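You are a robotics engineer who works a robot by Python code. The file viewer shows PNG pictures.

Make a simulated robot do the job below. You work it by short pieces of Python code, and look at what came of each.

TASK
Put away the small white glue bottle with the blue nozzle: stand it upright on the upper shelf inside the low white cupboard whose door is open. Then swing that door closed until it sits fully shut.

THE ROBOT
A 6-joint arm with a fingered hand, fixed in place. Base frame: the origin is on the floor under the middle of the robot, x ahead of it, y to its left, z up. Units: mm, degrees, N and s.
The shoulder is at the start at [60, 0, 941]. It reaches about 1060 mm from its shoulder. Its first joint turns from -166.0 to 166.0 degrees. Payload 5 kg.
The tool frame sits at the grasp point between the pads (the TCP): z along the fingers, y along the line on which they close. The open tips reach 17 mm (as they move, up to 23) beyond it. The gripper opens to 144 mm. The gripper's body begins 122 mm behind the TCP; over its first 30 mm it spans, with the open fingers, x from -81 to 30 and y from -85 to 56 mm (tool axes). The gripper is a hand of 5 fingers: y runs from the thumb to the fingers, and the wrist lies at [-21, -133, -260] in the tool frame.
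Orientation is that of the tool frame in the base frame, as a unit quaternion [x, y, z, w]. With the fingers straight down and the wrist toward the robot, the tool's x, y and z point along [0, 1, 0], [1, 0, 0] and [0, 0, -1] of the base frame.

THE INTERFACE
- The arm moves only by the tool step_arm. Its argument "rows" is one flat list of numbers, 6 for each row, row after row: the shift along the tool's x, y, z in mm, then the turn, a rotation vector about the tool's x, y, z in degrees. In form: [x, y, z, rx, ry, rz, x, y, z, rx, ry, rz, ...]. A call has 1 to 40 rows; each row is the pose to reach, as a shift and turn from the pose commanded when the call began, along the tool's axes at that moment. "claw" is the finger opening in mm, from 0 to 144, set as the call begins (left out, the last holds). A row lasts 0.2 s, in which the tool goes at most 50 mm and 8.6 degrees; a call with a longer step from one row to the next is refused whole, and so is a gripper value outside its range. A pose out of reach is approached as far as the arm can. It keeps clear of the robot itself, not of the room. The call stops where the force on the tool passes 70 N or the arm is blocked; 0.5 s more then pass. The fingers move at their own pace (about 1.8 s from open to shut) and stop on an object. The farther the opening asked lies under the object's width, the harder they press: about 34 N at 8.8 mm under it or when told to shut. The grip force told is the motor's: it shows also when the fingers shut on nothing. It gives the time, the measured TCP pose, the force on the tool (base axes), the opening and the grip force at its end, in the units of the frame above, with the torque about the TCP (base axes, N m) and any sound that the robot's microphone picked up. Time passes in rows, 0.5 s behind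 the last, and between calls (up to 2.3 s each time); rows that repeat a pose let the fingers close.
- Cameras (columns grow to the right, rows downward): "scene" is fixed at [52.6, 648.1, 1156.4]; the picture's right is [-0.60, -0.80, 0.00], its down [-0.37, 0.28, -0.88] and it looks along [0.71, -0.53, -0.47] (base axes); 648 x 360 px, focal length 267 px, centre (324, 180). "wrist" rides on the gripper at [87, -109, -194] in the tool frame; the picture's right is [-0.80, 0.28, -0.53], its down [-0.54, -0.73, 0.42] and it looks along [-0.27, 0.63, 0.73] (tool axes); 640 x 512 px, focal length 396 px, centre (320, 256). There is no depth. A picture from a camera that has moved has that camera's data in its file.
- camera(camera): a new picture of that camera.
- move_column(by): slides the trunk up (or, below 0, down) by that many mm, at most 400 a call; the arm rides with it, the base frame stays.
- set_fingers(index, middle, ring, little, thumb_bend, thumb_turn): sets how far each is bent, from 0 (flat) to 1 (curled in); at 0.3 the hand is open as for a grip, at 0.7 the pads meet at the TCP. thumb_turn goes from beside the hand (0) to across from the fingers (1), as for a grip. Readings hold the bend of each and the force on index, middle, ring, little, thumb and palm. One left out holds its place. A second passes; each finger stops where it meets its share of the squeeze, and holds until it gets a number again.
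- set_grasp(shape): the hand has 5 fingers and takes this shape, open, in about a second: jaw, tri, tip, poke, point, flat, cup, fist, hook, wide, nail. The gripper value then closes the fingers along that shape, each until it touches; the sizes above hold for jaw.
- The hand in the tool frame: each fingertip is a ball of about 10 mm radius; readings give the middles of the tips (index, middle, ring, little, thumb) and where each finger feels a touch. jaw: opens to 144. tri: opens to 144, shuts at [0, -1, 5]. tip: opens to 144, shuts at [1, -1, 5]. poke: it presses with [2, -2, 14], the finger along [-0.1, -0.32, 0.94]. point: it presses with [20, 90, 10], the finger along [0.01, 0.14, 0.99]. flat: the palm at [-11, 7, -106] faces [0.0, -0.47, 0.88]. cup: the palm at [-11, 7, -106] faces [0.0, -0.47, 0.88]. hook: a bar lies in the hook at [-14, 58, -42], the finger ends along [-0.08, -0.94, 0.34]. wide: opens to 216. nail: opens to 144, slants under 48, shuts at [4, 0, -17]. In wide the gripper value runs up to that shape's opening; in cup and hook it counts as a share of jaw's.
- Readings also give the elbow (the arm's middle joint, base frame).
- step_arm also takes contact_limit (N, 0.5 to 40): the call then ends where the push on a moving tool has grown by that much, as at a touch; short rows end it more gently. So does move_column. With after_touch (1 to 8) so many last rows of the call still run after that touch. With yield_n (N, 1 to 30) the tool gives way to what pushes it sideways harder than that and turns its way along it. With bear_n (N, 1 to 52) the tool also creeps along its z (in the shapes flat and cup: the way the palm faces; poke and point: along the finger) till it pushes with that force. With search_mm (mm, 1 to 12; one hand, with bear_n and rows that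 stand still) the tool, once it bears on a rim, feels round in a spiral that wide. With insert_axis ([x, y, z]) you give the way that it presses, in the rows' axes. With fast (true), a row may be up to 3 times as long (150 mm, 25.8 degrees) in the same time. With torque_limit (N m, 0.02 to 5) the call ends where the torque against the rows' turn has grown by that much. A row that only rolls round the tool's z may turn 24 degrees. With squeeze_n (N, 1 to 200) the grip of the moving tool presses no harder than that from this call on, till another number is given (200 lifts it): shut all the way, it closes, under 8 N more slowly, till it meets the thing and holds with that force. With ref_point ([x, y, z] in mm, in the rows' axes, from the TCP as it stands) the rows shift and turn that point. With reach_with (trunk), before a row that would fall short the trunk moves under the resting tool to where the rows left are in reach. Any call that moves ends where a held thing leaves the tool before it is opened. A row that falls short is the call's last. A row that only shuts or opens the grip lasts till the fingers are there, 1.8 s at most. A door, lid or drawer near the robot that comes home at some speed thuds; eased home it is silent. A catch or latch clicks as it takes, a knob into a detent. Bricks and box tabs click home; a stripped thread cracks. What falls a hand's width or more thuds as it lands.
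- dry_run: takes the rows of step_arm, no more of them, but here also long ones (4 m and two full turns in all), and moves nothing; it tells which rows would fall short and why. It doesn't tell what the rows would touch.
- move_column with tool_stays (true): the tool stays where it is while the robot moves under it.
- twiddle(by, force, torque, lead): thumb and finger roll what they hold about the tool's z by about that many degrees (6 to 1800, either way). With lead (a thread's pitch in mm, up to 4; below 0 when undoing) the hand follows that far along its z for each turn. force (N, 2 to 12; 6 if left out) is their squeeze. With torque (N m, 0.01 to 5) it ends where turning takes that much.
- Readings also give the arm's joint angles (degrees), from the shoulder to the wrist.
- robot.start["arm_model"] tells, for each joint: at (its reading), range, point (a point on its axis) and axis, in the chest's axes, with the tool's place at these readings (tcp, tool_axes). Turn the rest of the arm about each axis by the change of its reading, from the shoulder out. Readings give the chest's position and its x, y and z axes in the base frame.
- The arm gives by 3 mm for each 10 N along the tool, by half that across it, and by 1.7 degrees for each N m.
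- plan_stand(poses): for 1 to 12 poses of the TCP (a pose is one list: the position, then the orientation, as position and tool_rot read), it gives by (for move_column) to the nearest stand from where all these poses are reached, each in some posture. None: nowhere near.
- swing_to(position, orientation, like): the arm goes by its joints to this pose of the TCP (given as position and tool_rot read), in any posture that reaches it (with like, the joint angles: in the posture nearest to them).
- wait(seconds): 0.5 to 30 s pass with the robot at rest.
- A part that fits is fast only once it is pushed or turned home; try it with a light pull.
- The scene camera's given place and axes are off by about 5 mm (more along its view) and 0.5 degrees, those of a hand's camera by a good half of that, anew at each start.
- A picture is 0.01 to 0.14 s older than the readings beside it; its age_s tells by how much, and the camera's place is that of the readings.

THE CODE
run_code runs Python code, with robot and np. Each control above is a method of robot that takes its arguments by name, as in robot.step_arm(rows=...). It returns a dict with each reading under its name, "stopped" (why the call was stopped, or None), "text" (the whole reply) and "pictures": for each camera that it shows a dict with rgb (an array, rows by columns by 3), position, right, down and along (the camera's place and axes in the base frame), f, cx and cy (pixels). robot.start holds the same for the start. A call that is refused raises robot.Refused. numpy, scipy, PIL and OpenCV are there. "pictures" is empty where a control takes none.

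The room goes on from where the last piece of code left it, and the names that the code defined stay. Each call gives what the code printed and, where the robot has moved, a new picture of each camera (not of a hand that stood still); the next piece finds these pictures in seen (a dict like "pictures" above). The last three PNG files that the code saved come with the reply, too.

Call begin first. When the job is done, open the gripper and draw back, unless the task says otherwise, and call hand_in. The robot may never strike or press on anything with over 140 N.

Request:
begin()

```text
The code runs in /workdir/runs/start0.
time_s: 0.0
position: [537.2, 35.3, 1062.2]
tool_rot: [0.707, 0.707, 0.0, 0.0]
contact_force: [0.5, 0.2, 0.3]
wrist_torque: [0.0, 0.02, 0.02]
gripper_width: 143.8
grip_force: 0.1
shape: jaw
bend: [0.3, 0.3, 0.3, 0.3, 0.3, 0.97]
finger forces: [0.1, 0.0, 0.0, 0.0, 0.1, 0.0]
fingertips: [[8.9, 80.5, 5.3], [-15.2, 82.7, 5.5], [-38.5, 82.8, 0.4], [-60.5, 79.6, -27.1], [-0.3, -83.4, 2.3]]
joint angles: [-2.3, -17.2, 0.0, 108.2, -18.1, 60.8, -13.4]
elbow: [-7.9, -4.0, 1292.4]
trunk travel left (down, up): [-350.0, 240.0]
chest position: [0.2, 1.0, 941.2]
chest axes: [[1.0, 0.0, -0.0004], [0.0, 1.0, -0.0005], [0.0004, 0.0005, 1.0]]
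at 0 s; pictures: scene, wrist
```

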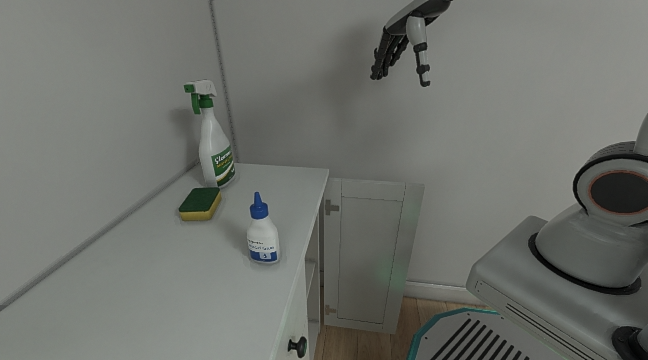

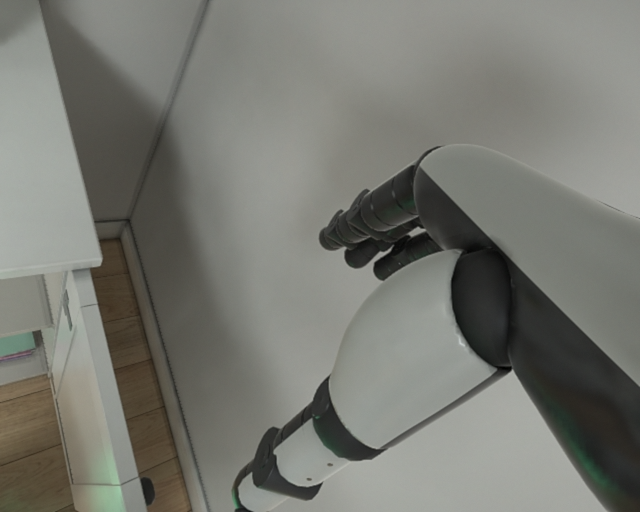

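```python
import numpy as np, cv2
from PIL import Image
np.set_printoptions(precision=3, suppress=True, linewidth=150)
s=robot.start
for k,v in s.items():
    if k not in('pictures','text'): print(k,v)
for c,p in s['pictures'].items():
    print(c,{k:v for k,v in p.items() if k!='rgb'})
Image.fromarray(s['pictures']['scene']['rgb']).resize((1944,1080),Image.LANCZOS).save('scene0.png')
```

```text
stopped None
time_s 0.0
position [537.2, 35.3, 1062.2]
tool_rot [0.707, 0.707, 0.0, 0.0]
contact_force [0.5, 0.2, 0.3]
wrist_torque [0.0, 0.02, 0.02]
gripper_width 143.8
grip_force 0.1
shape jaw
bend [0.3, 0.3, 0.3, 0.3, 0.3, 0.97]
finger forces [0.1, 0.0, 0.0, 0.0, 0.1, 0.0]
fingertips [[8.9, 80.5, 5.3], [-15.2, 82.7, 5.5], [-38.5, 82.8, 0.4], [-60.5, 79.6, -27.1], [-0.3, -83.4, 2.3]]
joint angles [-2.3, -17.2, 0.0, 108.2, -18.1, 60.8, -13.4]
elbow [-7.9, -4.0, 1292.4]
trunk travel left (down, up) [-350.0, 240.0]
chest position [0.2, 1.0, 941.2]
chest axes [[1.0, 0.0, -0.0004], [0.0, 1.0, -0.0005], [0.0004, 0.0005, 1.0]]
arm_model {'at': [-2.31, -17.16, 0.0, 108.25, -18.11, 60.76, -13.41], 'range': [[-164.0, 164.0], [-84.0, 118.0], [0.0, 0.0], [2.0, 147.0], [-164.0, 164.0], [-164.0, 164.0], [-172.0, 172.0]], 'point': [[59.7, -0.3, -171.4], [59.6, -0.4, 0.3], [28.3, -1.7, 101.6], [-7.4, -3.3, 349.8], [124.4, 2.0, 386.5], [403.2, 13.3, 381.3], [445.3, 13.3, 325.4]], 'axis': [[0.0004, 0.0005, -1.0], [-0.0403, 0.9992, 0.0004], [0.0, 0.0, 0.0], [-0.0403, 0.9992, 0.0004], [0.999, 0.0403, -0.0185], [0.4615, 0.8425, -0.278], [0.6023, 0.0004, -0.7983]], 'slides': [False, False, False, False, False, False, False], 'tcp': [536.6, 34.7, 121.2], 'tool_axes': [[-0.0001, 1.0, 0.0004], [1.0, 0.0001, 0.0005], [0.0005, 0.0004, -1.0]]}
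scene {'position': array([  52.6,  648.1, 1156.4]), 'right': array([-0.599, -0.801,  0.   ]), 'down': array([-0.375,  0.28 , -0.884]), 'along': array([ 0.708, -0.529, -0.468]), 'f': 266.9, 'cx': 324.0, 'cy': 180.0, 'age_s': 0.064}
wrist {'position': array([ 428.6,  122.3, 1255.3]), 'right': array([ 0.285, -0.796,  0.534]), 'down': array([-0.725, -0.543, -0.423]), 'along': array([ 0.627, -0.267, -0.732]), 'f': 396.1, 'cx': 320.0, 'cy': 256.0, 'age_s': 0.019}
at 0 s; pictures: scene0.png
```

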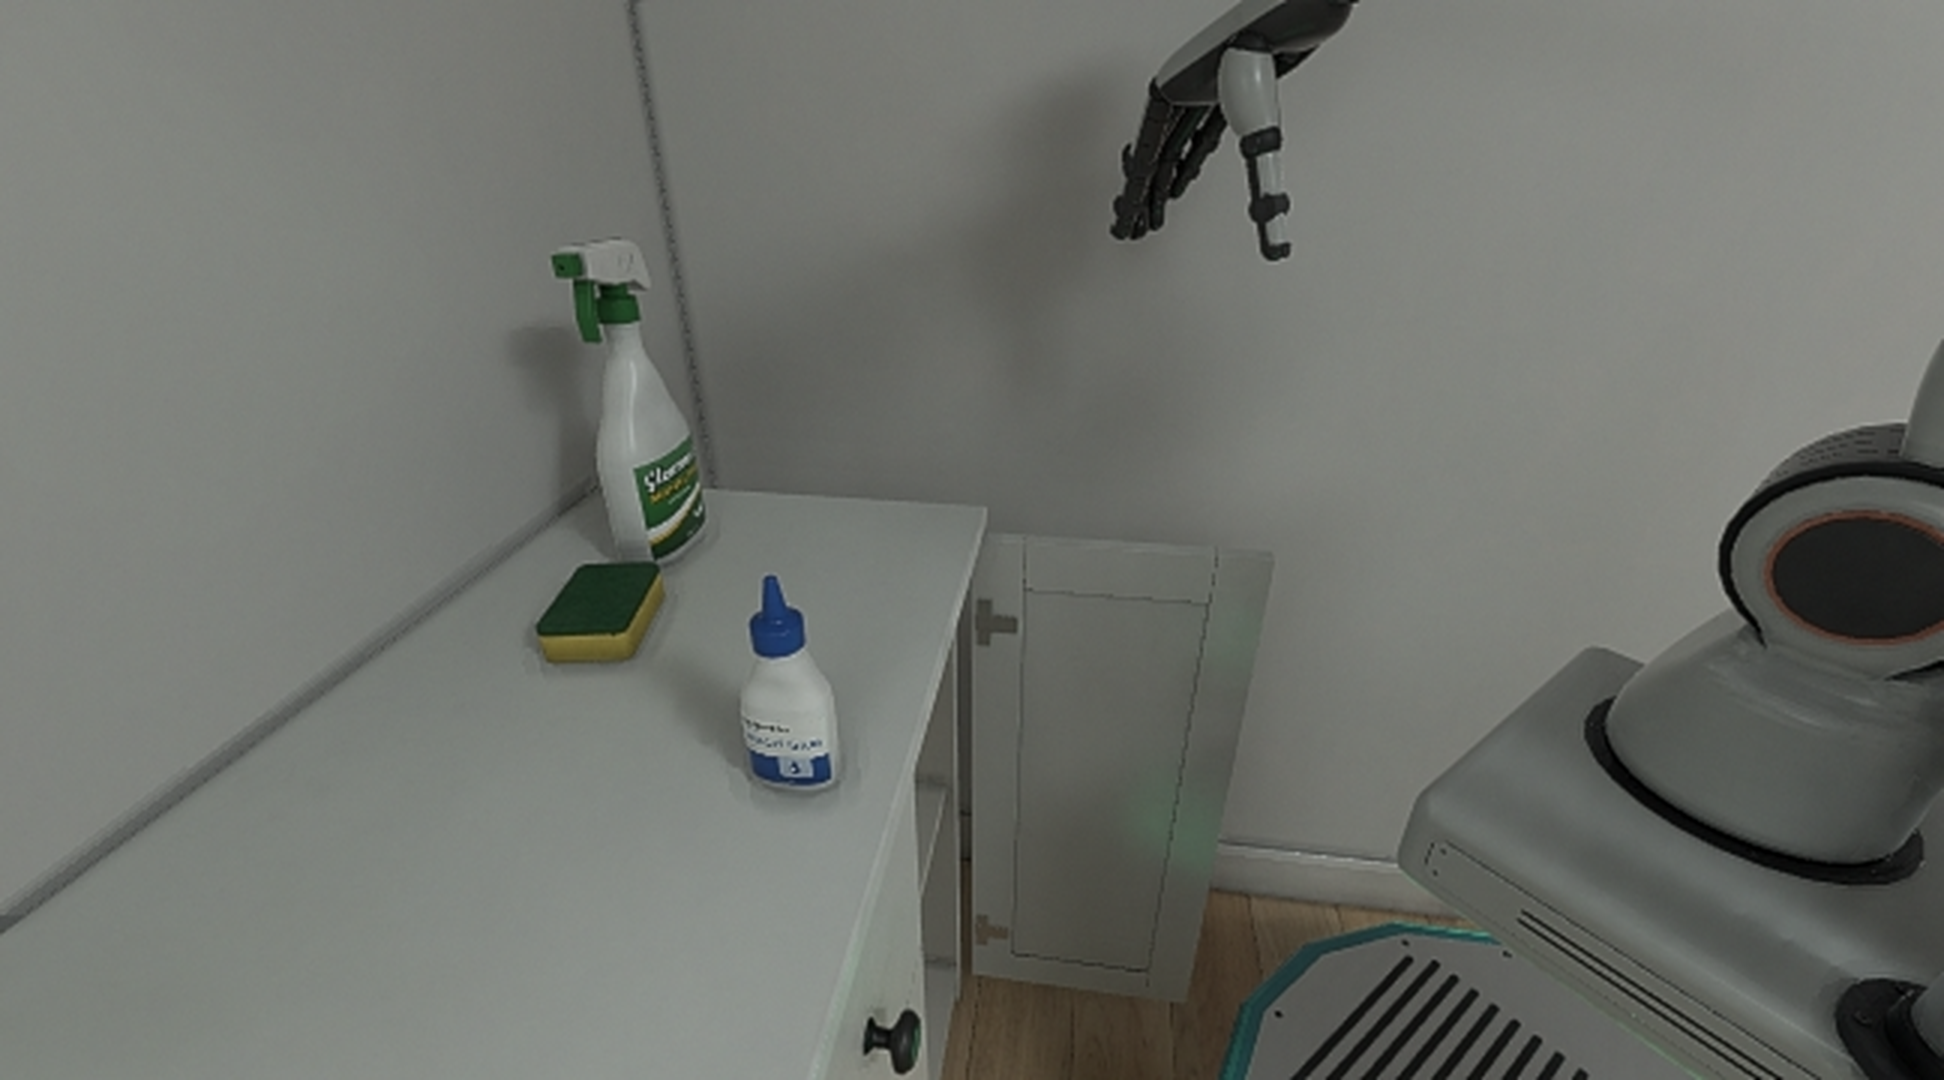

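```python
from scipy.spatial.transform import Rotation as Rot, Slerp
def ray(c,u,v):
    d=np.array(c['along'])+np.array(c['right'])*(u-c['cx'])/c['f']+np.array(c['down'])*(v-c['cy'])/c['f']
    return np.array(c['position'],float),d/np.linalg.norm(d)
def onz(c,u,v,z):
    o,d=ray(c,u,v); return o+d*(z-o[2])/d[2]
def onplane(c,u,v,p,n):
    o,d=ray(c,u,v); return o+d*np.dot(np.array(p)-o,n)/np.dot(d,n)
def tri(*obs):
    A=np.zeros((3,3));b=np.zeros(3);rs=[]
    for c,u,v in obs:
        o,d=ray(c,u,v);M=np.eye(3)-np.outer(d,d);A+=M;b+=M@o;rs.append((o,M))
    p=np.linalg.solve(A,b)
    return p,[round(float(np.linalg.norm(M@(p-o))),1) for o,M in rs]
def proj(c,p):
    d=np.array(p,float)-c['position'];z=d@c['along']
    return np.array([c['cx']+c['f']*(d@c['right'])/z,c['cy']+c['f']*(d@c['down'])/z])
def crop(c,x0,y0,x1,y1,k,name,gain=1.0,grid=20):
    im=c['rgb'][y0:y1,x0:x1].astype(np.float32)*gain
    im=cv2.resize(np.clip(im,0,255).astype(np.uint8),None,fx=k,fy=k,interpolation=cv2.INTER_CUBIC)
    if grid:
        for x in range((x0//grid+1)*grid,x1,grid):
            X=int((x-x0+0.5)*k);cv2.line(im,(X,0),(X,8),(255,255,0),1);cv2.putText(im,str(x),(X-12,20),0,0.4,(255,255,0),1)
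        for y in range((y0//grid+1)*grid,y1,grid):
            Y=int((y-y0+0.5)*k);cv2.line(im,(0,Y),(8,Y),(255,255,0),1);cv2.putText(im,str(y),(10,Y+4),0,0.4,(255,255,0),1)
    Image.fromarray(im).save(name)
S0=s['pictures']['scene'];W0=s['pictures']['wrist']
print('corner',tri((S0,329,169.3),(W0,102,258)))
crop(W0,0,200,220,512,4,'w0.png',1.3)
crop(S0,220,150,440,360,5,'s0.png',1.3)
```

```text
corner (array([632.557, 195.809, 804.322]), [0.7, 0.7])
at 0 s; pictures: w0.png, s0.png
```

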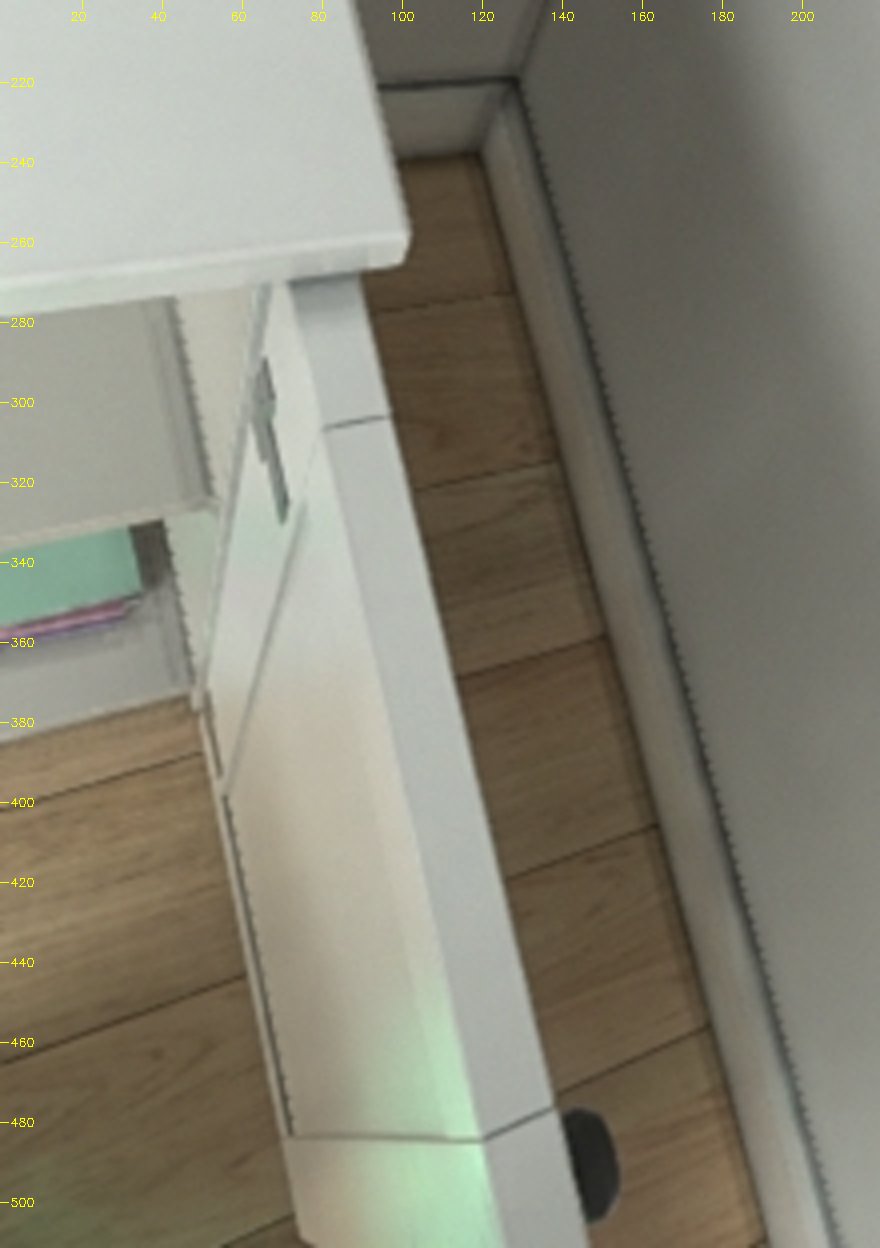

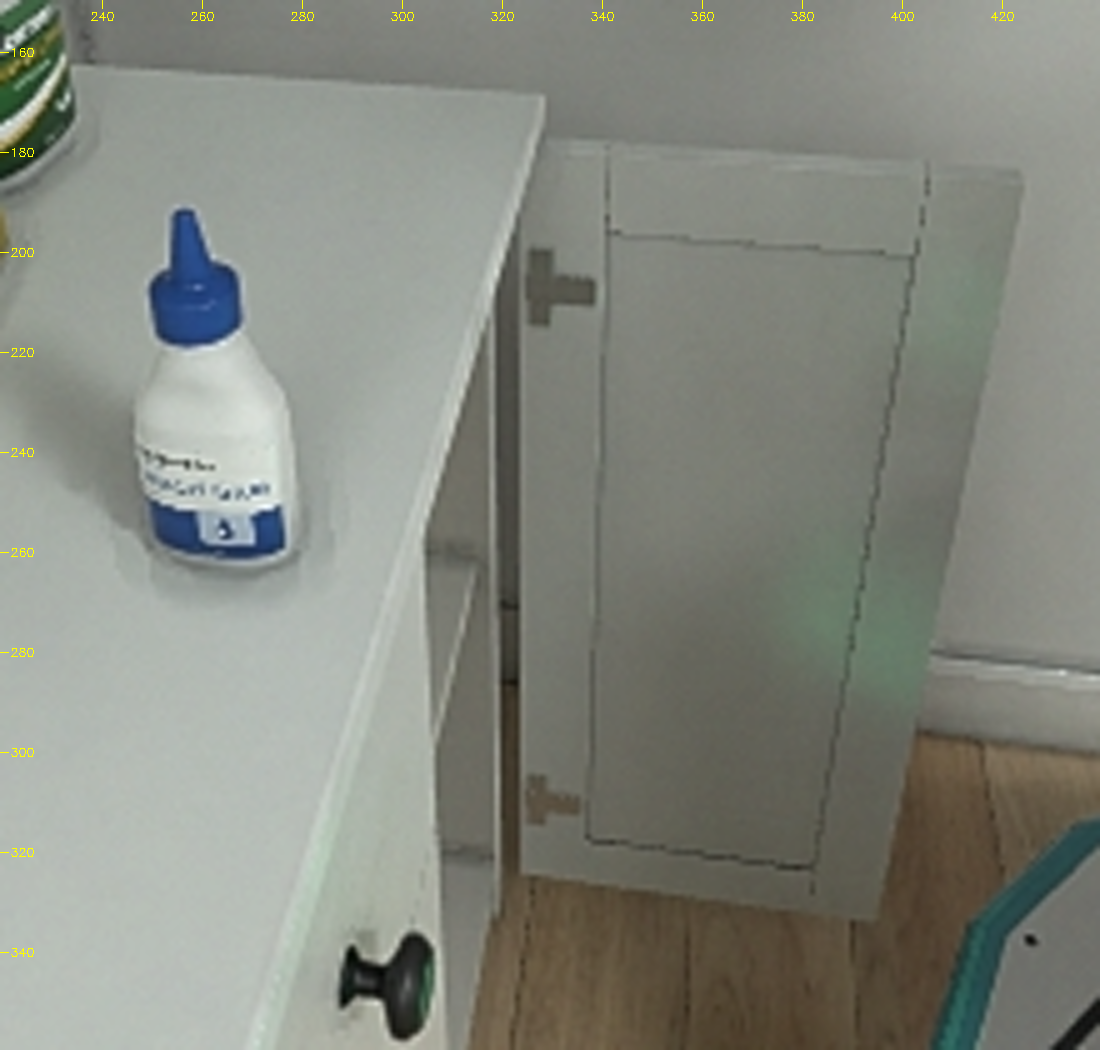

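```python
zt=804.3
for n,(u,v) in dict(corner=(328.5,169),front=(269,358),front2=(302,252),right=(237,163),back1=(0,311),back2=(195,167),bottle=(264,256),sponge=(200,212),spray=(220,180)).items():
    print(n,onz(S0,u,v,zt))
print('wrist front edge',onz(W0,101,257,zt),onz(W0,0,271,zt),'right',onz(W0,41,0,zt))
print('door top seam1',tri((S0,341,179.5),(W0,80,306)))
print('door top seam2',tri((S0,405,183.5),(W0,120,484)))
print('door bottom seam',tri((S0,382,323),(W0,72,483)))
print('door bottom seam1',tri((S0,337,318),(W0,56,398)))
print('door bottom corner',tri((S0,395,333.5),(W0,75,509)))
print('shelf corner',tri((S0,314.5,262),(W0,51,324)))
print('floor corner',tri((S0,318.5,322),(W0,48,372)))
print('wall floor',onz(S0,405,296,0),onz(S0,490,305,0),onz(W0,120,238,0),onz(W0,190,508,0))
print('base',onz(S0,414,335,250),onz(S0,465,308,250))
```

```text
corner [634.166 195.672 804.3  ]
front [246.095 588.987 804.3  ]
front2 [379.484 454.768 804.3  ]
right [845.079 403.175 804.3  ]
back1 [541.021 874.573 804.3  ]
back2 [893.841 518.675 804.3  ]
bottle [412.455 516.153 804.3  ]
sponge [629.819 572.074 804.3  ]
spray [760.52  484.434 804.3  ]
wrist front edge [633.655 197.751 804.3  ] [569.824 258.378 804.3  ] right [912.225 470.775 804.3  ]
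door top seam1 (array([583.63 , 185.637, 785.464]), [1.6, 1.6])
door top seam2 (array([453.472,  55.782, 787.017]), [0.3, 0.3])
door bottom seam (array([456.36 ,  54.968, 147.005]), [0.0, 0.0])
door bottom seam1 (array([586.501, 183.581, 140.07 ]), [1.6, 1.6])
door bottom corner (array([416.308,  15.698,  92.602]), [1.6, 1.6])
shelf corner (array([643.666, 248.154, 443.751]), [0.4, 0.4])
floor corner (array([636.809, 237.653, 100.472]), [1.8, 1.8])
wall floor [ 545.019 -234.871    0.   ] [ 261.62  -526.977    0.   ] [1087.921  326.602    0.   ] [ 505.273 -252.15     0.   ]
base [318.53   60.007 250.   ] [ 267.362 -183.259  250.   ]
at 0 s; pictures: none, as the robot has not moved
```

```python
from scipy.optimize import least_squares
yaw0=np.radians(44.6); C0=np.array([634.,196.,0.])
eA=np.array([np.cos(yaw0),np.sin(yaw0),0]);eB=np.array([-np.sin(yaw0),np.cos(yaw0),0]);eZ=np.array([0,0,1.])
RC=np.c_[eA,eB,eZ]
def Wd(A,B,z): return C0+RC@np.array([A,B,z],float)
def Cb(p): return RC.T@(np.array(p,float)-C0)
am=s['arm_model'];AT=np.array(am['at']);PT=np.array(am['point']);AX=np.array(am['axis']);RNG=np.array(am['range'])
T0=np.array(am['tcp']);R0=Rot.from_matrix(np.array(am['tool_axes']).T).as_matrix()
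def fk(q,cz):
    R=np.eye(3);t=np.array([0.2,1.0,cz]);pts=[]
    for i in range(7):
        pts.append(R@PT[i]+t)
        if i==2: continue
        Ri=Rot.from_rotvec(AX[i]/np.linalg.norm(AX[i])*np.radians(q[i]-AT[i])).as_matrix()
        t=t+R@(PT[i]-Ri@PT[i]);R=R@Ri
    return R@T0+t,R@R0,np.array(pts)
IDX=[0,1,3,4,5,6]
def ik(p,R,cz,q0):
    def f(x):
        q=np.zeros(7);q[IDX]=x;pp,RR,_=fk(q,cz)
        return np.r_[pp-p,300*Rot.from_matrix(RR@R.T).as_rotvec()]
    x0=np.clip(np.array(q0)[IDX],RNG[IDX,0]+.01,RNG[IDX,1]-.01)
    r=least_squares(f,x0,bounds=(RNG[IDX,0],RNG[IDX,1]))
    q=np.zeros(7);q[IDX]=r.x
    return q,np.linalg.norm(r.fun)
def side(yaw,pitch,roll=0):
    # yaw: left of the cupboard's inward normal; pitch: fingers down
    a=np.radians(yaw);p=np.radians(pitch)
    h=eA*np.cos(a)+eB*np.sin(a)
    z=h*np.cos(p)-eZ*np.sin(p);x=h*np.sin(p)+eZ*np.cos(p);y=np.cross(z,x)
    return np.c_[x,y,z]@Rot.from_euler('z',roll,degrees=True).as_matrix()
last=s
def pose(r=None):
    r=r or last
    return np.array(r['position'],float),Rot.from_quat(r['tool_rot']).as_matrix()
def rep(r,full=False):
    global last
    last=r
    p,R=pose(r)
    print('t',r['time_s'],'stop',r['stopped'],'cup',Cb(p).round(1),'F',np.round(RC.T@np.array(r['contact_force']),1),'T',r['wrist_torque'],'w',r['gripper_width'],'g',r['grip_force'])
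    print('   q',r['joint angles'],'cz',r['chest position'][2],'ff',r['finger forces'])
    ex={k:v for k,v in r.items() if k not in s and k not in('text','pictures')}
    if ex: print('   ',ex)
    if full: print(r['text'])
    return r
def path(p0,R0_,p1,R1,ds=30,da=6):
    ang=np.degrees(np.linalg.norm(Rot.from_matrix(R0_.T@R1).as_rotvec()))
    n=max(1,int(np.ceil(max(np.linalg.norm(p1-p0)/ds,ang/da))))
    rv=Rot.from_matrix(R0_.T@R1).as_rotvec()
    return [(p0+(p1-p0)*k/n,R0_@Rot.from_rotvec(rv*k/n).as_matrix()) for k in range(1,n+1)]
def torows(ps,base=None):
    p0,Ra=base or pose()
    rows=[]
    for p,R in ps:
        rows+=list(Ra.T@(p-p0))+list(np.degrees(Rot.from_matrix(Ra.T@R).as_rotvec()))
    return [float(x) for x in rows]
def sim(ps,q=None,cz=None,every=3):
    q=np.array(last['joint angles']) if q is None else q
    cz=cz or last['chest position'][2]
    for i,(p,R) in enumerate(ps):
        qn,e=ik(p,R,cz,q);dq=np.abs(qn-q).max();q=qn
        if i%every==0 or i==len(ps)-1 or e>1 or dq>20:
            _,_,pts=fk(q,cz)
            print(i,q.round(0),'err %.1f dq %.0f'%(e,dq),'tcp',Cb(p).round(0),'wrist',Cb(pts[5]).round(0),'elbow',Cb(pts[3]).round(0))
    return q
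def go(p1,R1=None,ds=30,da=6,**kw):
    p0,Ra=pose();R1=Ra if R1 is None else R1
    ps=path(p0,Ra,np.array(p1,float),R1,ds,da)
    assert len(ps)<=40,len(ps)
    return rep(robot.step_arm(rows=torows(ps),**kw))
print(Cb(s['position']),Cb([60,0,941]),Cb([412.5,516,804]))
print('left door edge',[Cb(onplane(S0,u,v,Wd(2,0,0),eA)) for u,v in[(304.5,256),(308,358),(289,345)]])
p0,Ra=pose()
ps=path(p0,Ra,Wd(-60,330,1000),side(30,30))
q=sim(ps)
q=sim(path(Wd(-60,330,1000),side(30,30),Wd(67,384,865),side(30,30)),q)
for cz in (941,850,750,650):
    print(cz);sim([(Wd(-120,150,510),side(30,30)),(Wd(120,170,505),side(30,30))],q,cz)
```

```text
[-181.76   -46.454 1062.2  ] [-546.325  263.479  941.   ] [ 66.975 383.375 804.   ]
left door edge [array([  2.   , 339.276, 771.672]), array([  2.   , 351.174, 436.002]), array([  2.   , 473.84 , 698.813])]
0 [ -4. -20.   0. 111. -15.  59. -10.] err 0.0 dq 4 tcp [-173.  -20. 1058.] wrist [-297.   49. 1314.] elbow [-608.  318. 1288.]
3 [-10. -27.   0. 122.  -8.  52.   4.] err 0.0 dq 5 tcp [-147.   61. 1044.] wrist [-312.  103. 1283.] elbow [-652.  337. 1273.]
6 [-20. -35.   0. 132.  -4.  40.  23.] err 0.0 dq 8 tcp [-121.  142. 1031.] wrist [-325.  162. 1241.] elbow [-699.  334. 1255.]
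9 [-35. -39.   0. 142. -17.  26.  62.] err 0.0 dq 17 tcp [ -95.  222. 1018.] wrist [-332.  228. 1190.] elbow [-735.  295. 1241.]
10 [-41. -39.   0. 144. -32.  22.  85.] err 0.0 dq 23 tcp [ -86.  249. 1013.] wrist [-333.  252. 1171.] elbow [-739.  275. 1241.]
11 [-48. -38.   0. 147. -55.  21. 114.] err 0.0 dq 29 tcp [ -77.  276. 1009.] wrist [-333.  276. 1152.] elbow [-734.  253. 1243.]
12 [-55. -36.   0. 147. -76.  24. 140.] err 6.3 dq 25 tcp [ -69.  303. 1004.] wrist [-327.  303. 1139.] elbow [-718.  234. 1252.]
13 [-61. -32.   0. 147. -92.  30. 159.] err 11.8 dq 20 tcp [ -60.  330. 1000.] wrist [-321.  331. 1124.] elbow [-693.  220. 1263.]
0 [ -62.  -27.    0.  147. -103.   30.  172.] err 8.2 dq 13 tcp [-42. 338. 981.] wrist [-307.  338. 1101.] elbow [-664.  227. 1275.]
1 [ -63.  -22.    0.  145. -104.   32.  172.] err 18.6 dq 4 tcp [-24. 345. 961.] wrist [-292.  349. 1095.] elbow [-640.  233. 1283.]
2 [ -64.  -17.    0.  142. -103.   33.  172.] err 30.0 dq 5 tcp [ -6. 353. 942.] wrist [-270.  360. 1090.] elbow [-610.  242. 1291.]
3 [ -64.  -12.    0.  139. -103.   34.  172.] err 40.3 dq 5 tcp [ 13. 361. 923.] wrist [-247.  371. 1082.] elbow [-579.  252. 1296.]
4 [ -65.   -7.    0.  135. -103.   34.  172.] err 49.5 dq 5 tcp [ 31. 369. 904.] wrist [-224.  383. 1073.] elbow [-549.  263. 1297.]
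5 [ -65.   -1.    0.  131. -103.   35.  172.] err 57.7 dq 5 tcp [ 49. 376. 884.] wrist [-200.  394. 1063.] elbow [-518.  275. 1296.]
6 [ -66.    4.    0.  128. -103.   36.  172.] err 64.9 dq 5 tcp [ 67. 384. 865.] wrist [-176.  406. 1050.] elbow [-488.  286. 1292.]
941
0 [ -32.   28.    0.  132. -114.   13.  172.] err 255.8 dq 34 tcp [-120.  150.  510.] wrist [-175.  178.  867.] elbow [-353.  219. 1237.]
1 [ -37.   56.    0.   92. -108.   13.  172.] err 186.1 dq 40 tcp [120. 170. 505.] wrist [ 16. 193. 777.] elbow [-232.  224. 1104.]
850
0 [ -31.    5.    0.  146. -112.   11.  172.] err 217.7 dq 34 tcp [-120.  150.  510.] wrist [-251.  194.  862.] elbow [-481.  248. 1200.]
1 [ -37.   42.    0.  102. -107.   11.  172.] err 166.4 dq 44 tcp [120. 170. 505.] wrist [-14. 191. 776.] elbow [-282.  228. 1087.]
750
0 [ -1.  40.   0. 147. -11. -89.  95.] err 54.4 dq 124 tcp [-120.  150.  510.] wrist [-368.   95.  583.] elbow [-359.   86.  995.]
1 [-31.  39.   0. 124.  12. -59.  88.] err 0.0 dq 30 tcp [120. 170. 505.] wrist [-151.  168.  617.] elbow [-299.  204.  999.]
650
0 [  0.  10.   0. 147. -41. -57. 111.] err 81.8 dq 93 tcp [-120.  150.  510.] wrist [-337.   54.  627.] elbow [-474.  191.  991.]
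1 [-31.  24.   0. 128.   8. -44.  84.] err 0.0 dq 49 tcp [120. 170. 505.] wrist [-151.  168.  617.] elbow [-374.  222.  959.]
at 0 s; pictures: none, as the robot has not moved
```

```python
import time
b0=onz(S0,264,256,zt);n=b0-S0['position'];n[2]=0;n/=np.linalg.norm(n)
for nm,(u,v) in dict(tip=(256.4,191.5),captop=(258.5,206),capL=(249.6,208),capR=(267.8,208),capbot=(259.5,215),shL=(246.5,234),shR=(277.5,233),botL=(249.5,256),botR=(279,255)).items():
    print(nm,Cb(onplane(S0,u,v,b0,n)).round(1))
q0=np.array(last['joint angles'])
for tgt,R in [(Wd(-60,330,1010),side(10,35)),(Wd(-40,330,1010),side(20,35)),(Wd(-40,350,1000),side(0,35))]:
    q1,e=ik(tgt,R,941.2,[-70,-10,0,130,80,-50,0]);print(q1.round(0),e)
    for t in np.linspace(0,1,7):
        p,RR,pts=fk(q0+(q1-q0)*t,941.2);print('  ',Cb(p).round(0),Cb(pts[5]).round(0))
```

```text
tip [ 65.1 382.6 940.8]
captop [ 64.9 382.5 913.2]
capL [ 77.9 388.6 912. ]
capR [ 51.8 376.3 906.5]
capbot [ 65.2 382.7 895.3]
shL [ 88.4 393.6 861. ]
shR [ 41.3 371.4 851. ]
botL [ 89.6 394.2 811.2]
botR [ 42.6 372.  799.3]
[-78. -22.   0. 138. 126. -68.  11.] 4.0957627994921495e-13
   [-182.  -46. 1063.] [-292.   33. 1323.]
   [ -44.   66. 1087.] [-251.   96. 1293.]
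   [  34.  177. 1130.] [-227.  166. 1262.]
   [  62.  255. 1160.] [-222.  238. 1232.]
   [  54.  297. 1150.] [-234.  308. 1201.]
   [  15.  319. 1094.] [-263.  371. 1171.]
   [ -60.  330. 1010.] [-305.  422. 1142.]
[-69. -25.   0. 140. 117. -49.  -2.] 6.874457091048978e-13
   [-182.  -46. 1063.] [-292.   33. 1323.]
   [ -61.   60. 1078.] [-258.   90. 1293.]
   [  11.  165. 1109.] [-238.  152. 1263.]
   [  42.  243. 1134.] [-233.  215. 1232.]
   [  42.  291. 1130.] [-242.  276. 1202.]
   [  16.  316. 1086.] [-264.  332. 1172.]
   [ -40.  330. 1010.] [-297.  378. 1142.]
[-83. -10.   0. 129. 134. -82.  24.] 5.003137481028816e-13
   [-182.  -46. 1063.] [-292.   33. 1323.]
   [ -25.   65. 1091.] [-238.   94. 1291.]
   [  67.  177. 1140.] [-201.  168. 1259.]
   [ 103.  254. 1168.] [-184.  250. 1226.]
   [  97.  299. 1148.] [-190.  335. 1194.]
   [  50.  328. 1082.] [-218.  414. 1163.]
   [ -40.  350. 1000.] [-265.  483. 1132.]
at 0 s; pictures: none, as the robot has not moved
```

```python
def quat(R): return [float(x) for x in Rot.from_matrix(R).as_quat()]
def swing(p,R,like):
    return rep(robot.swing_to(position=[float(x) for x in p],orientation=quat(R),like=[float(x) for x in like]))
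r=swing(Wd(-40,330,1010),side(20,35),[-69,-25,0,140,117,-49,-2])
print(r['text'])
```

```text
t 5.2 stop None cup [ -41.2  330.2 1010.2] F [ 0.2 -0.1  0.5] T [-0.01, -0.04, 0.0] w 143.7 g 0.0
   q [-69.2, -25.4, 0.0, 139.9, 117.4, -49.2, -2.6] cz 941.2 ff [0.0, 0.0, 0.0, 0.0, 0.0, 0.0]
time_s: 5.2
position: [372.8, 402.2, 1010.2]
tool_rot: [0.751, 0.473, 0.389, -0.248]
contact_force: [0.2, 0.1, 0.5]
wrist_torque: [-0.01, -0.04, 0.0]
gripper_width: 143.7
grip_force: 0.0
shape: jaw
bend: [0.3, 0.3, 0.3, 0.3, 0.3, 0.97]
finger forces: [0.0, 0.0, 0.0, 0.0, 0.0, 0.0]
fingertips: [[8.9, 80.5, 5.3], [-15.2, 82.7, 5.5], [-38.5, 82.8, 0.4], [-61.0, 79.5, -26.8], [-0.3, -83.4, 2.3]]
joint angles: [-69.2, -25.4, 0.0, 139.9, 117.4, -49.2, -2.6]
elbow: [19.8, -109.5, 1276.2]
trunk travel left (down, up): [-350.0, 240.0]
chest position: [-0.3, 1.4, 941.2]
chest axes: [[1.0, 0.0, 0.0001], [0.0, 1.0, -0.0008], [-0.0001, 0.0008, 1.0]]
at 5 s; pictures: scene, wrist
```

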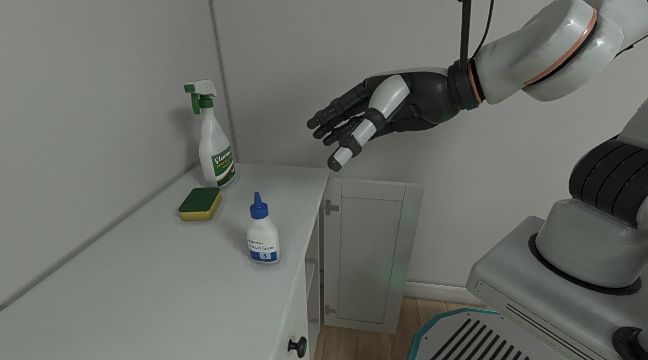

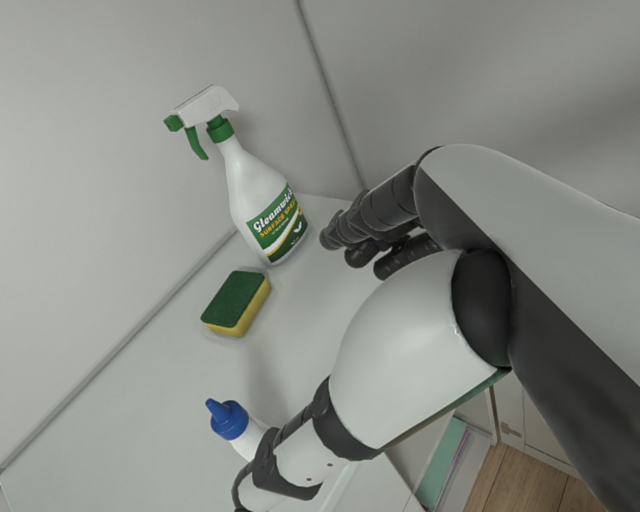

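```python
V1=dict(seen)
print('tip',tri((S0,256.4,191.5),(V1['wrist'],209.5,402)),Cb(tri((S0,256.4,191.5),(V1['wrist'],209.5,402))[0]))
# camera in tool frame
p,R=pose();w=V1['wrist']
CAMp=R.T@(w['position']-p);CAMR=R.T@np.c_[w['right'],w['down'],w['along']]
print(CAMp,CAMR)
def camat(p,R):
    M=R@CAMR
    return dict(position=p+R@CAMp,right=M[:,0],down=M[:,1],along=M[:,2],f=w['f'],cx=320,cy=256)
for tp,R in [(Wd(-40,384,930),side(20,35)),(Wd(-50,370,880),side(20,35)),(Wd(-50,370,880),side(30,35)),(Wd(-30,400,880),side(30,35))]:
    c=camat(tp,R);print(proj(c,Wd(66,383,941)),proj(c,Wd(66,383,804)))
    sim(path(*pose(),tp,R),every=10)
```

```text
tip (array([404.658, 516.258, 944.356]), [0.7, 0.7]) [ 61.572 389.065 944.356]
[  89.291 -108.184 -193.068] [[-0.796 -0.544 -0.266]
 [ 0.286 -0.725  0.627]
 [-0.534  0.423  0.733]]
[208.191 283.852] [283.095 375.442]
0 [-72. -23.   0. 141. 115. -51.   4.] err 0.0 dq 7 tcp [-41. 344. 990.] wrist [-298.  392. 1123.] elbow [-636.  218. 1283.]
3 [-79. -13.   0. 143. 108. -56.  23.] err 0.0 dq 6 tcp [-40. 384. 930.] wrist [-297.  432. 1062.] elbow [-579.  242. 1295.]
[145.171 246.618] [242.622 355.816]
0 [-71. -23.   0. 142. 113. -50.   5.] err 0.0 dq 7 tcp [-43. 338. 984.] wrist [-300.  386. 1117.] elbow [-638.  218. 1282.]
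4 [-78.  -8.   0. 147.  99. -56.  34.] err 3.4 dq 7 tcp [-50. 370. 880.] wrist [-304.  421. 1014.] elbow [-555.  258. 1297.]
[167.61  226.193] [257.099 337.575]
0 [-69. -24.   0. 143. 111. -46.   2.] err 0.0 dq 6 tcp [-43. 338. 984.] wrist [-301.  377. 1117.] elbow [-645.  218. 1280.]
2 [-70. -19.   0. 147.  98. -42.  15.] err 5.1 dq 6 tcp [-46. 354. 932.] wrist [-303.  378. 1068.] elbow [-618.  230. 1288.]
3 [-70. -15.   0. 147.  93. -42.  20.] err 15.0 dq 5 tcp [-48. 362. 906.] wrist [-296.  383. 1049.] elbow [-596.  240. 1293.]
4 [-71. -11.   0. 147.  87. -41.  26.] err 23.5 dq 6 tcp [-50. 370. 880.] wrist [-290.  388. 1028.] elbow [-571.  252. 1296.]
[214.736 206.843] [293.719 324.401]
0 [-70. -23.   0. 142. 111. -47.   3.] err 0.0 dq 6 tcp [-39. 344. 984.] wrist [-297.  383. 1117.] elbow [-638.  220. 1283.]
4 [-73.  -8.   0. 147.  82. -45.  35.] err 0.0 dq 9 tcp [-30. 400. 880.] wrist [-292.  403. 1012.] elbow [-553.  260. 1297.]
at 5 s; pictures: none, as the robot has not moved
```

```python
r=go(Wd(-45,390,915),side(15,35),ds=20)
c=robot.camera(camera='wrist')['pictures']['wrist'];V2=c
crop(c,120,220,340,440,5,'w.png',1.2)
```

```text
t 6.8 stop None cup [-43.8 389.7 916.2] F [ 0.6 -0.8  0. ] T [0.0, -0.01, -0.01] w 143.7 g 0.1
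   q [-82.7, -8.2, 0.0, 141.0, 113.0, -64.1, 29.6] cz 940.5 ff [0.0, 0.1, 0.0, 0.1, 0.0, 0.0]
    {"joints allow a turn about the tool's z of": [50.0, -10.0]}
at 7 s; pictures: scene, wrist, w.png
```

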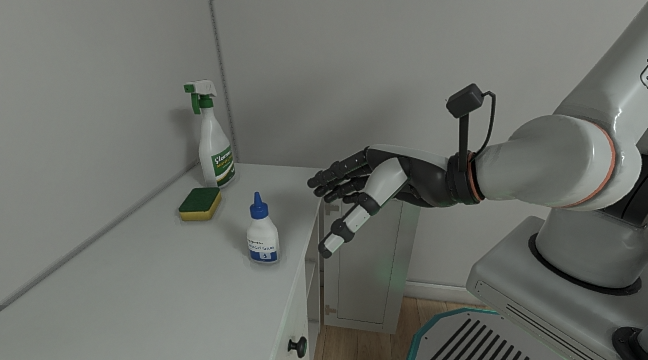

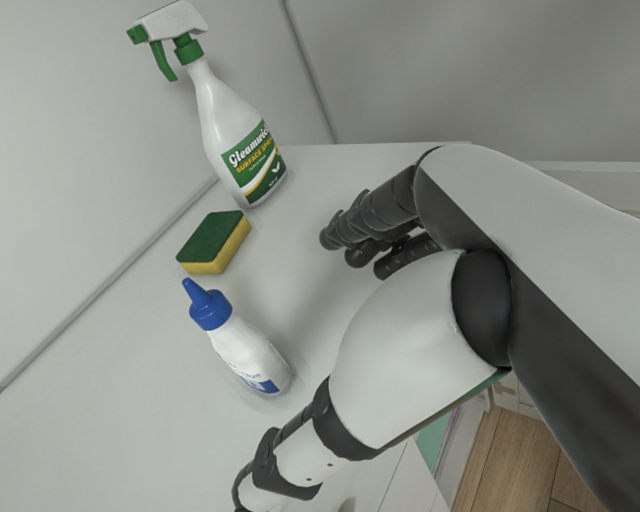

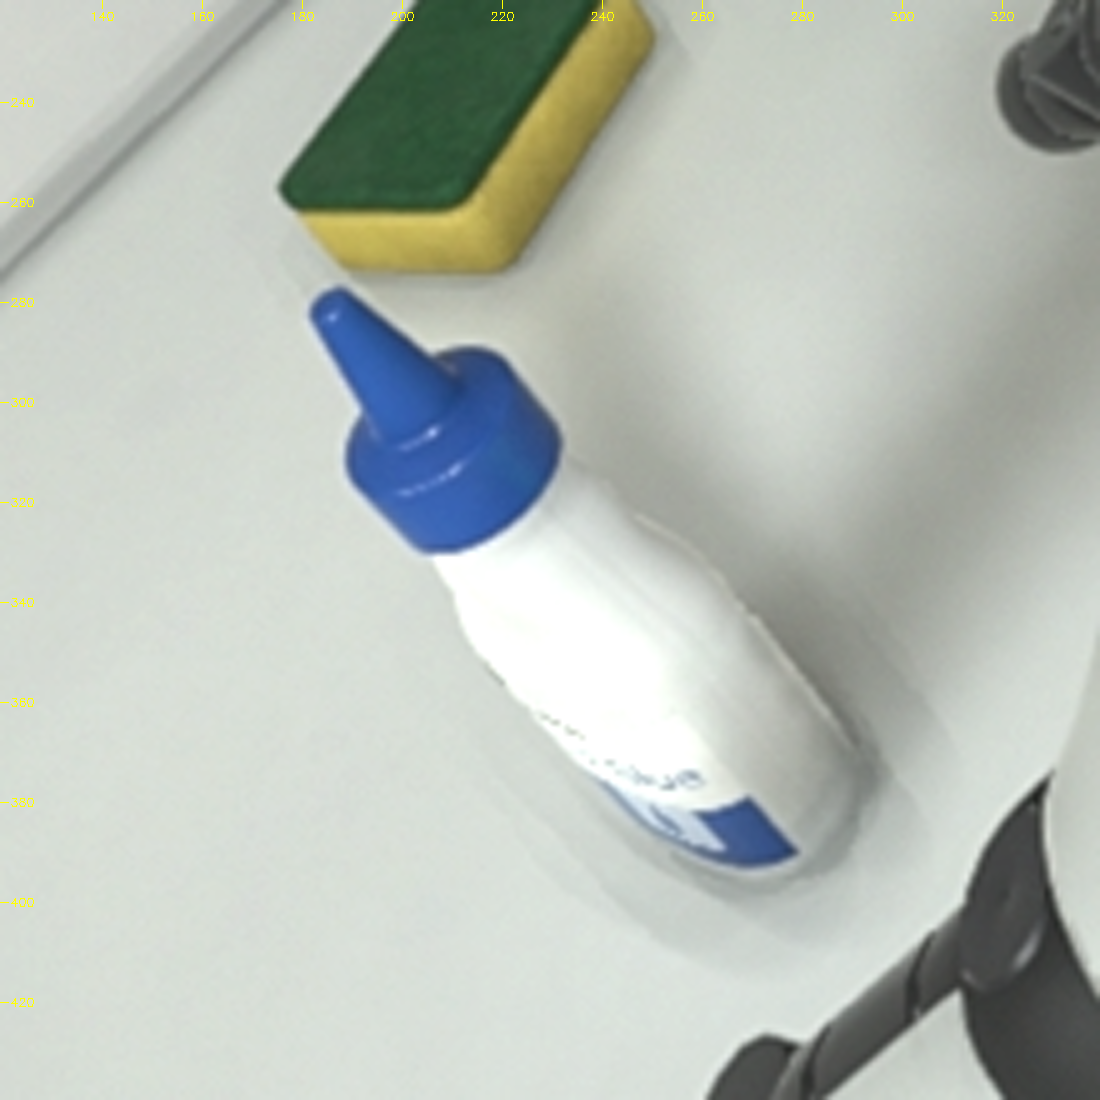

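```python
def tc(*o):
    p,e=tri(*o);return Cb(p).round(1),e
print('tip',tc((S0,256.4,191.7),(V1['wrist'],209.5,402),(V2,185,279.5)),tc((V1['wrist'],209.5,402),(V2,185,279.5)),tc((S0,256.4,191.7),(V2,185,279.5)))
print('drop',tc((S0,264.6,255.3),(V2,253,384)))
print('label corner top',tc((S0,275.6,250.8),(V2,269.7,379)),'bot',tc((S0,276.6,259),(V2,279,390)))
print('corner',tc((S0,328.5,169),(W0,101,257),(V2,471,142.5)))
Sx=seen['scene']
crop(Sx,230,180,300,275,12,'s.png',1.3,grid=10)
```

```text
tip (array([ 61.7, 389. , 943.6]), [1.0, 0.3, 0.7]) (array([ 62.2, 389. , 942.5]), [0.1, 0.1]) (array([ 62. , 388.8, 943.5]), [0.8, 0.8])
drop (array([ 54.8, 405.6, 827.4]), [1.1, 1.1])
label corner top (array([ 37.7, 397.3, 832.8]), [0.7, 0.7]) bot (array([ 37.4, 397.6, 814.1]), [0.7, 0.7])
corner (array([  0.4,   1.8, 803.8]), [1.6, 0.8, 1.9])
at 7 s; pictures: s.png
```

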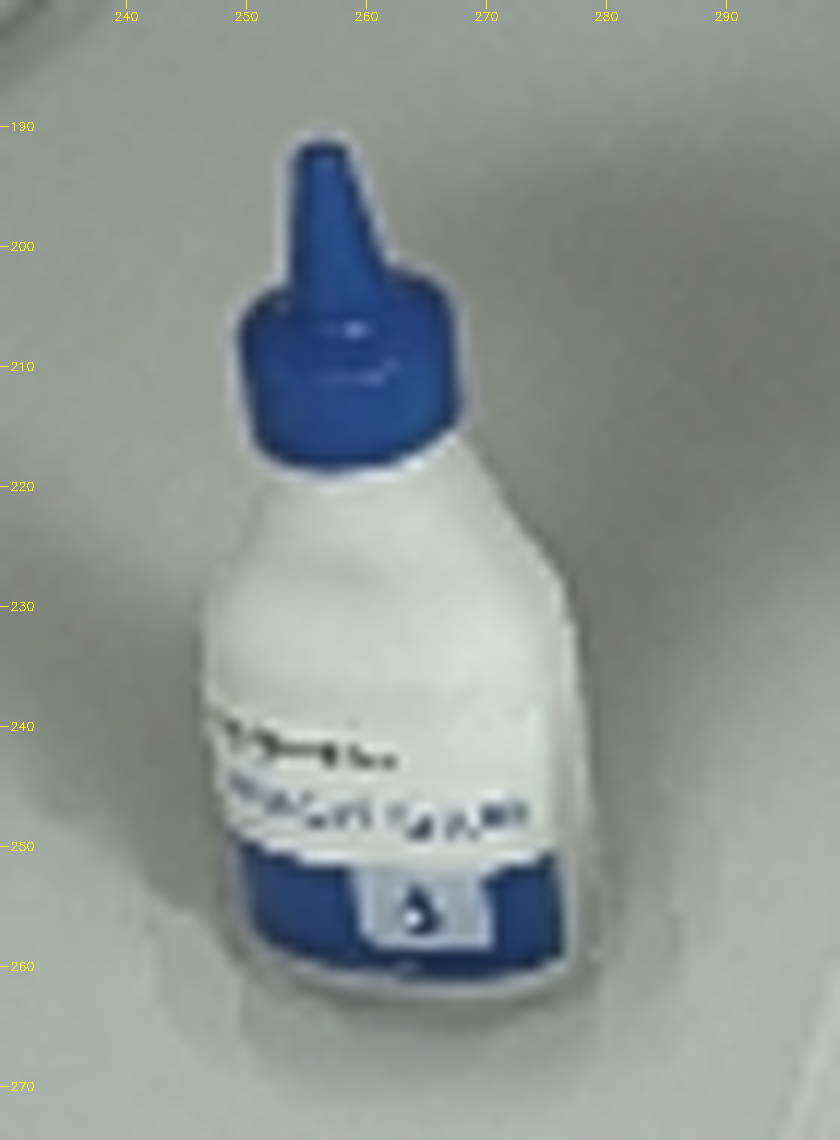

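```python
BA=np.array([62.,389.])
def sup(c,u,v):
    o,d=ray(c,u,v);o=Cb(o);d=RC.T@d
    t=np.dot(BA-o[:2],d[:2])/np.dot(d[:2],d[:2]);p=o+t*d;n=p[:2]-BA
    return round(np.degrees(np.arctan2(n[1],n[0])),1),round(np.linalg.norm(n),1),round(p[2]-804,1)
for c,u,v in [(S0,246.3,235),(S0,247.5,245),(S0,277.8,235),(S0,278.8,245),(V2,216,351),(V2,228,365),(V2,270,342),(V2,288,364),(S0,249.4,208),(S0,267.6,208),(V2,195,321),(V2,226,298)]:
    print(sup(c,u,v))
r=go(Wd(-30,440,915),side(35,35),ds=20)
c=robot.camera(camera='wrist')['pictures']['wrist'];V3=c
u,v=proj(c,Wd(62,389,870)).astype(int)
crop(c,u-100,v-100,u+100,v+100,5,'w.png',1.1)
```

```text
(np.float64(28.9), np.float64(26.0), np.float64(61.7))
(np.float64(29.0), np.float64(26.8), np.float64(40.3))
(np.float64(-159.0), np.float64(25.8), np.float64(49.7))
(np.float64(-159.0), np.float64(25.8), np.float64(27.1))
(np.float64(76.3), np.float64(17.9), np.float64(69.1))
(np.float64(76.5), np.float64(18.6), np.float64(48.5))
(np.float64(-112.3), np.float64(20.1), np.float64(35.5))
(np.float64(-112.5), np.float64(20.8), np.float64(-2.8))
(np.float64(27.1), np.float64(14.3), np.float64(112.9))
(np.float64(-157.2), np.float64(14.0), np.float64(107.6))
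(np.float64(75.4), np.float64(14.0), np.float64(105.3))
(np.float64(-111.0), np.float64(14.1), np.float64(103.4))
t 8.0 stop None cup [-28.  439.4 913.7] F [-0.   0.3  0.5] T [0.01, 0.07, 0.04] w 143.7 g 0.0
   q [-75.7, -11.1, 0.0, 143.7, 87.1, -40.3, 23.9] cz 940.5 ff [0.0, 0.0, 0.1, 0.1, 0.0, 0.0]
    {"joints allow a turn about the tool's z of": [50.0, -10.0]}
at 8 s; pictures: scene, wrist, w.png
```

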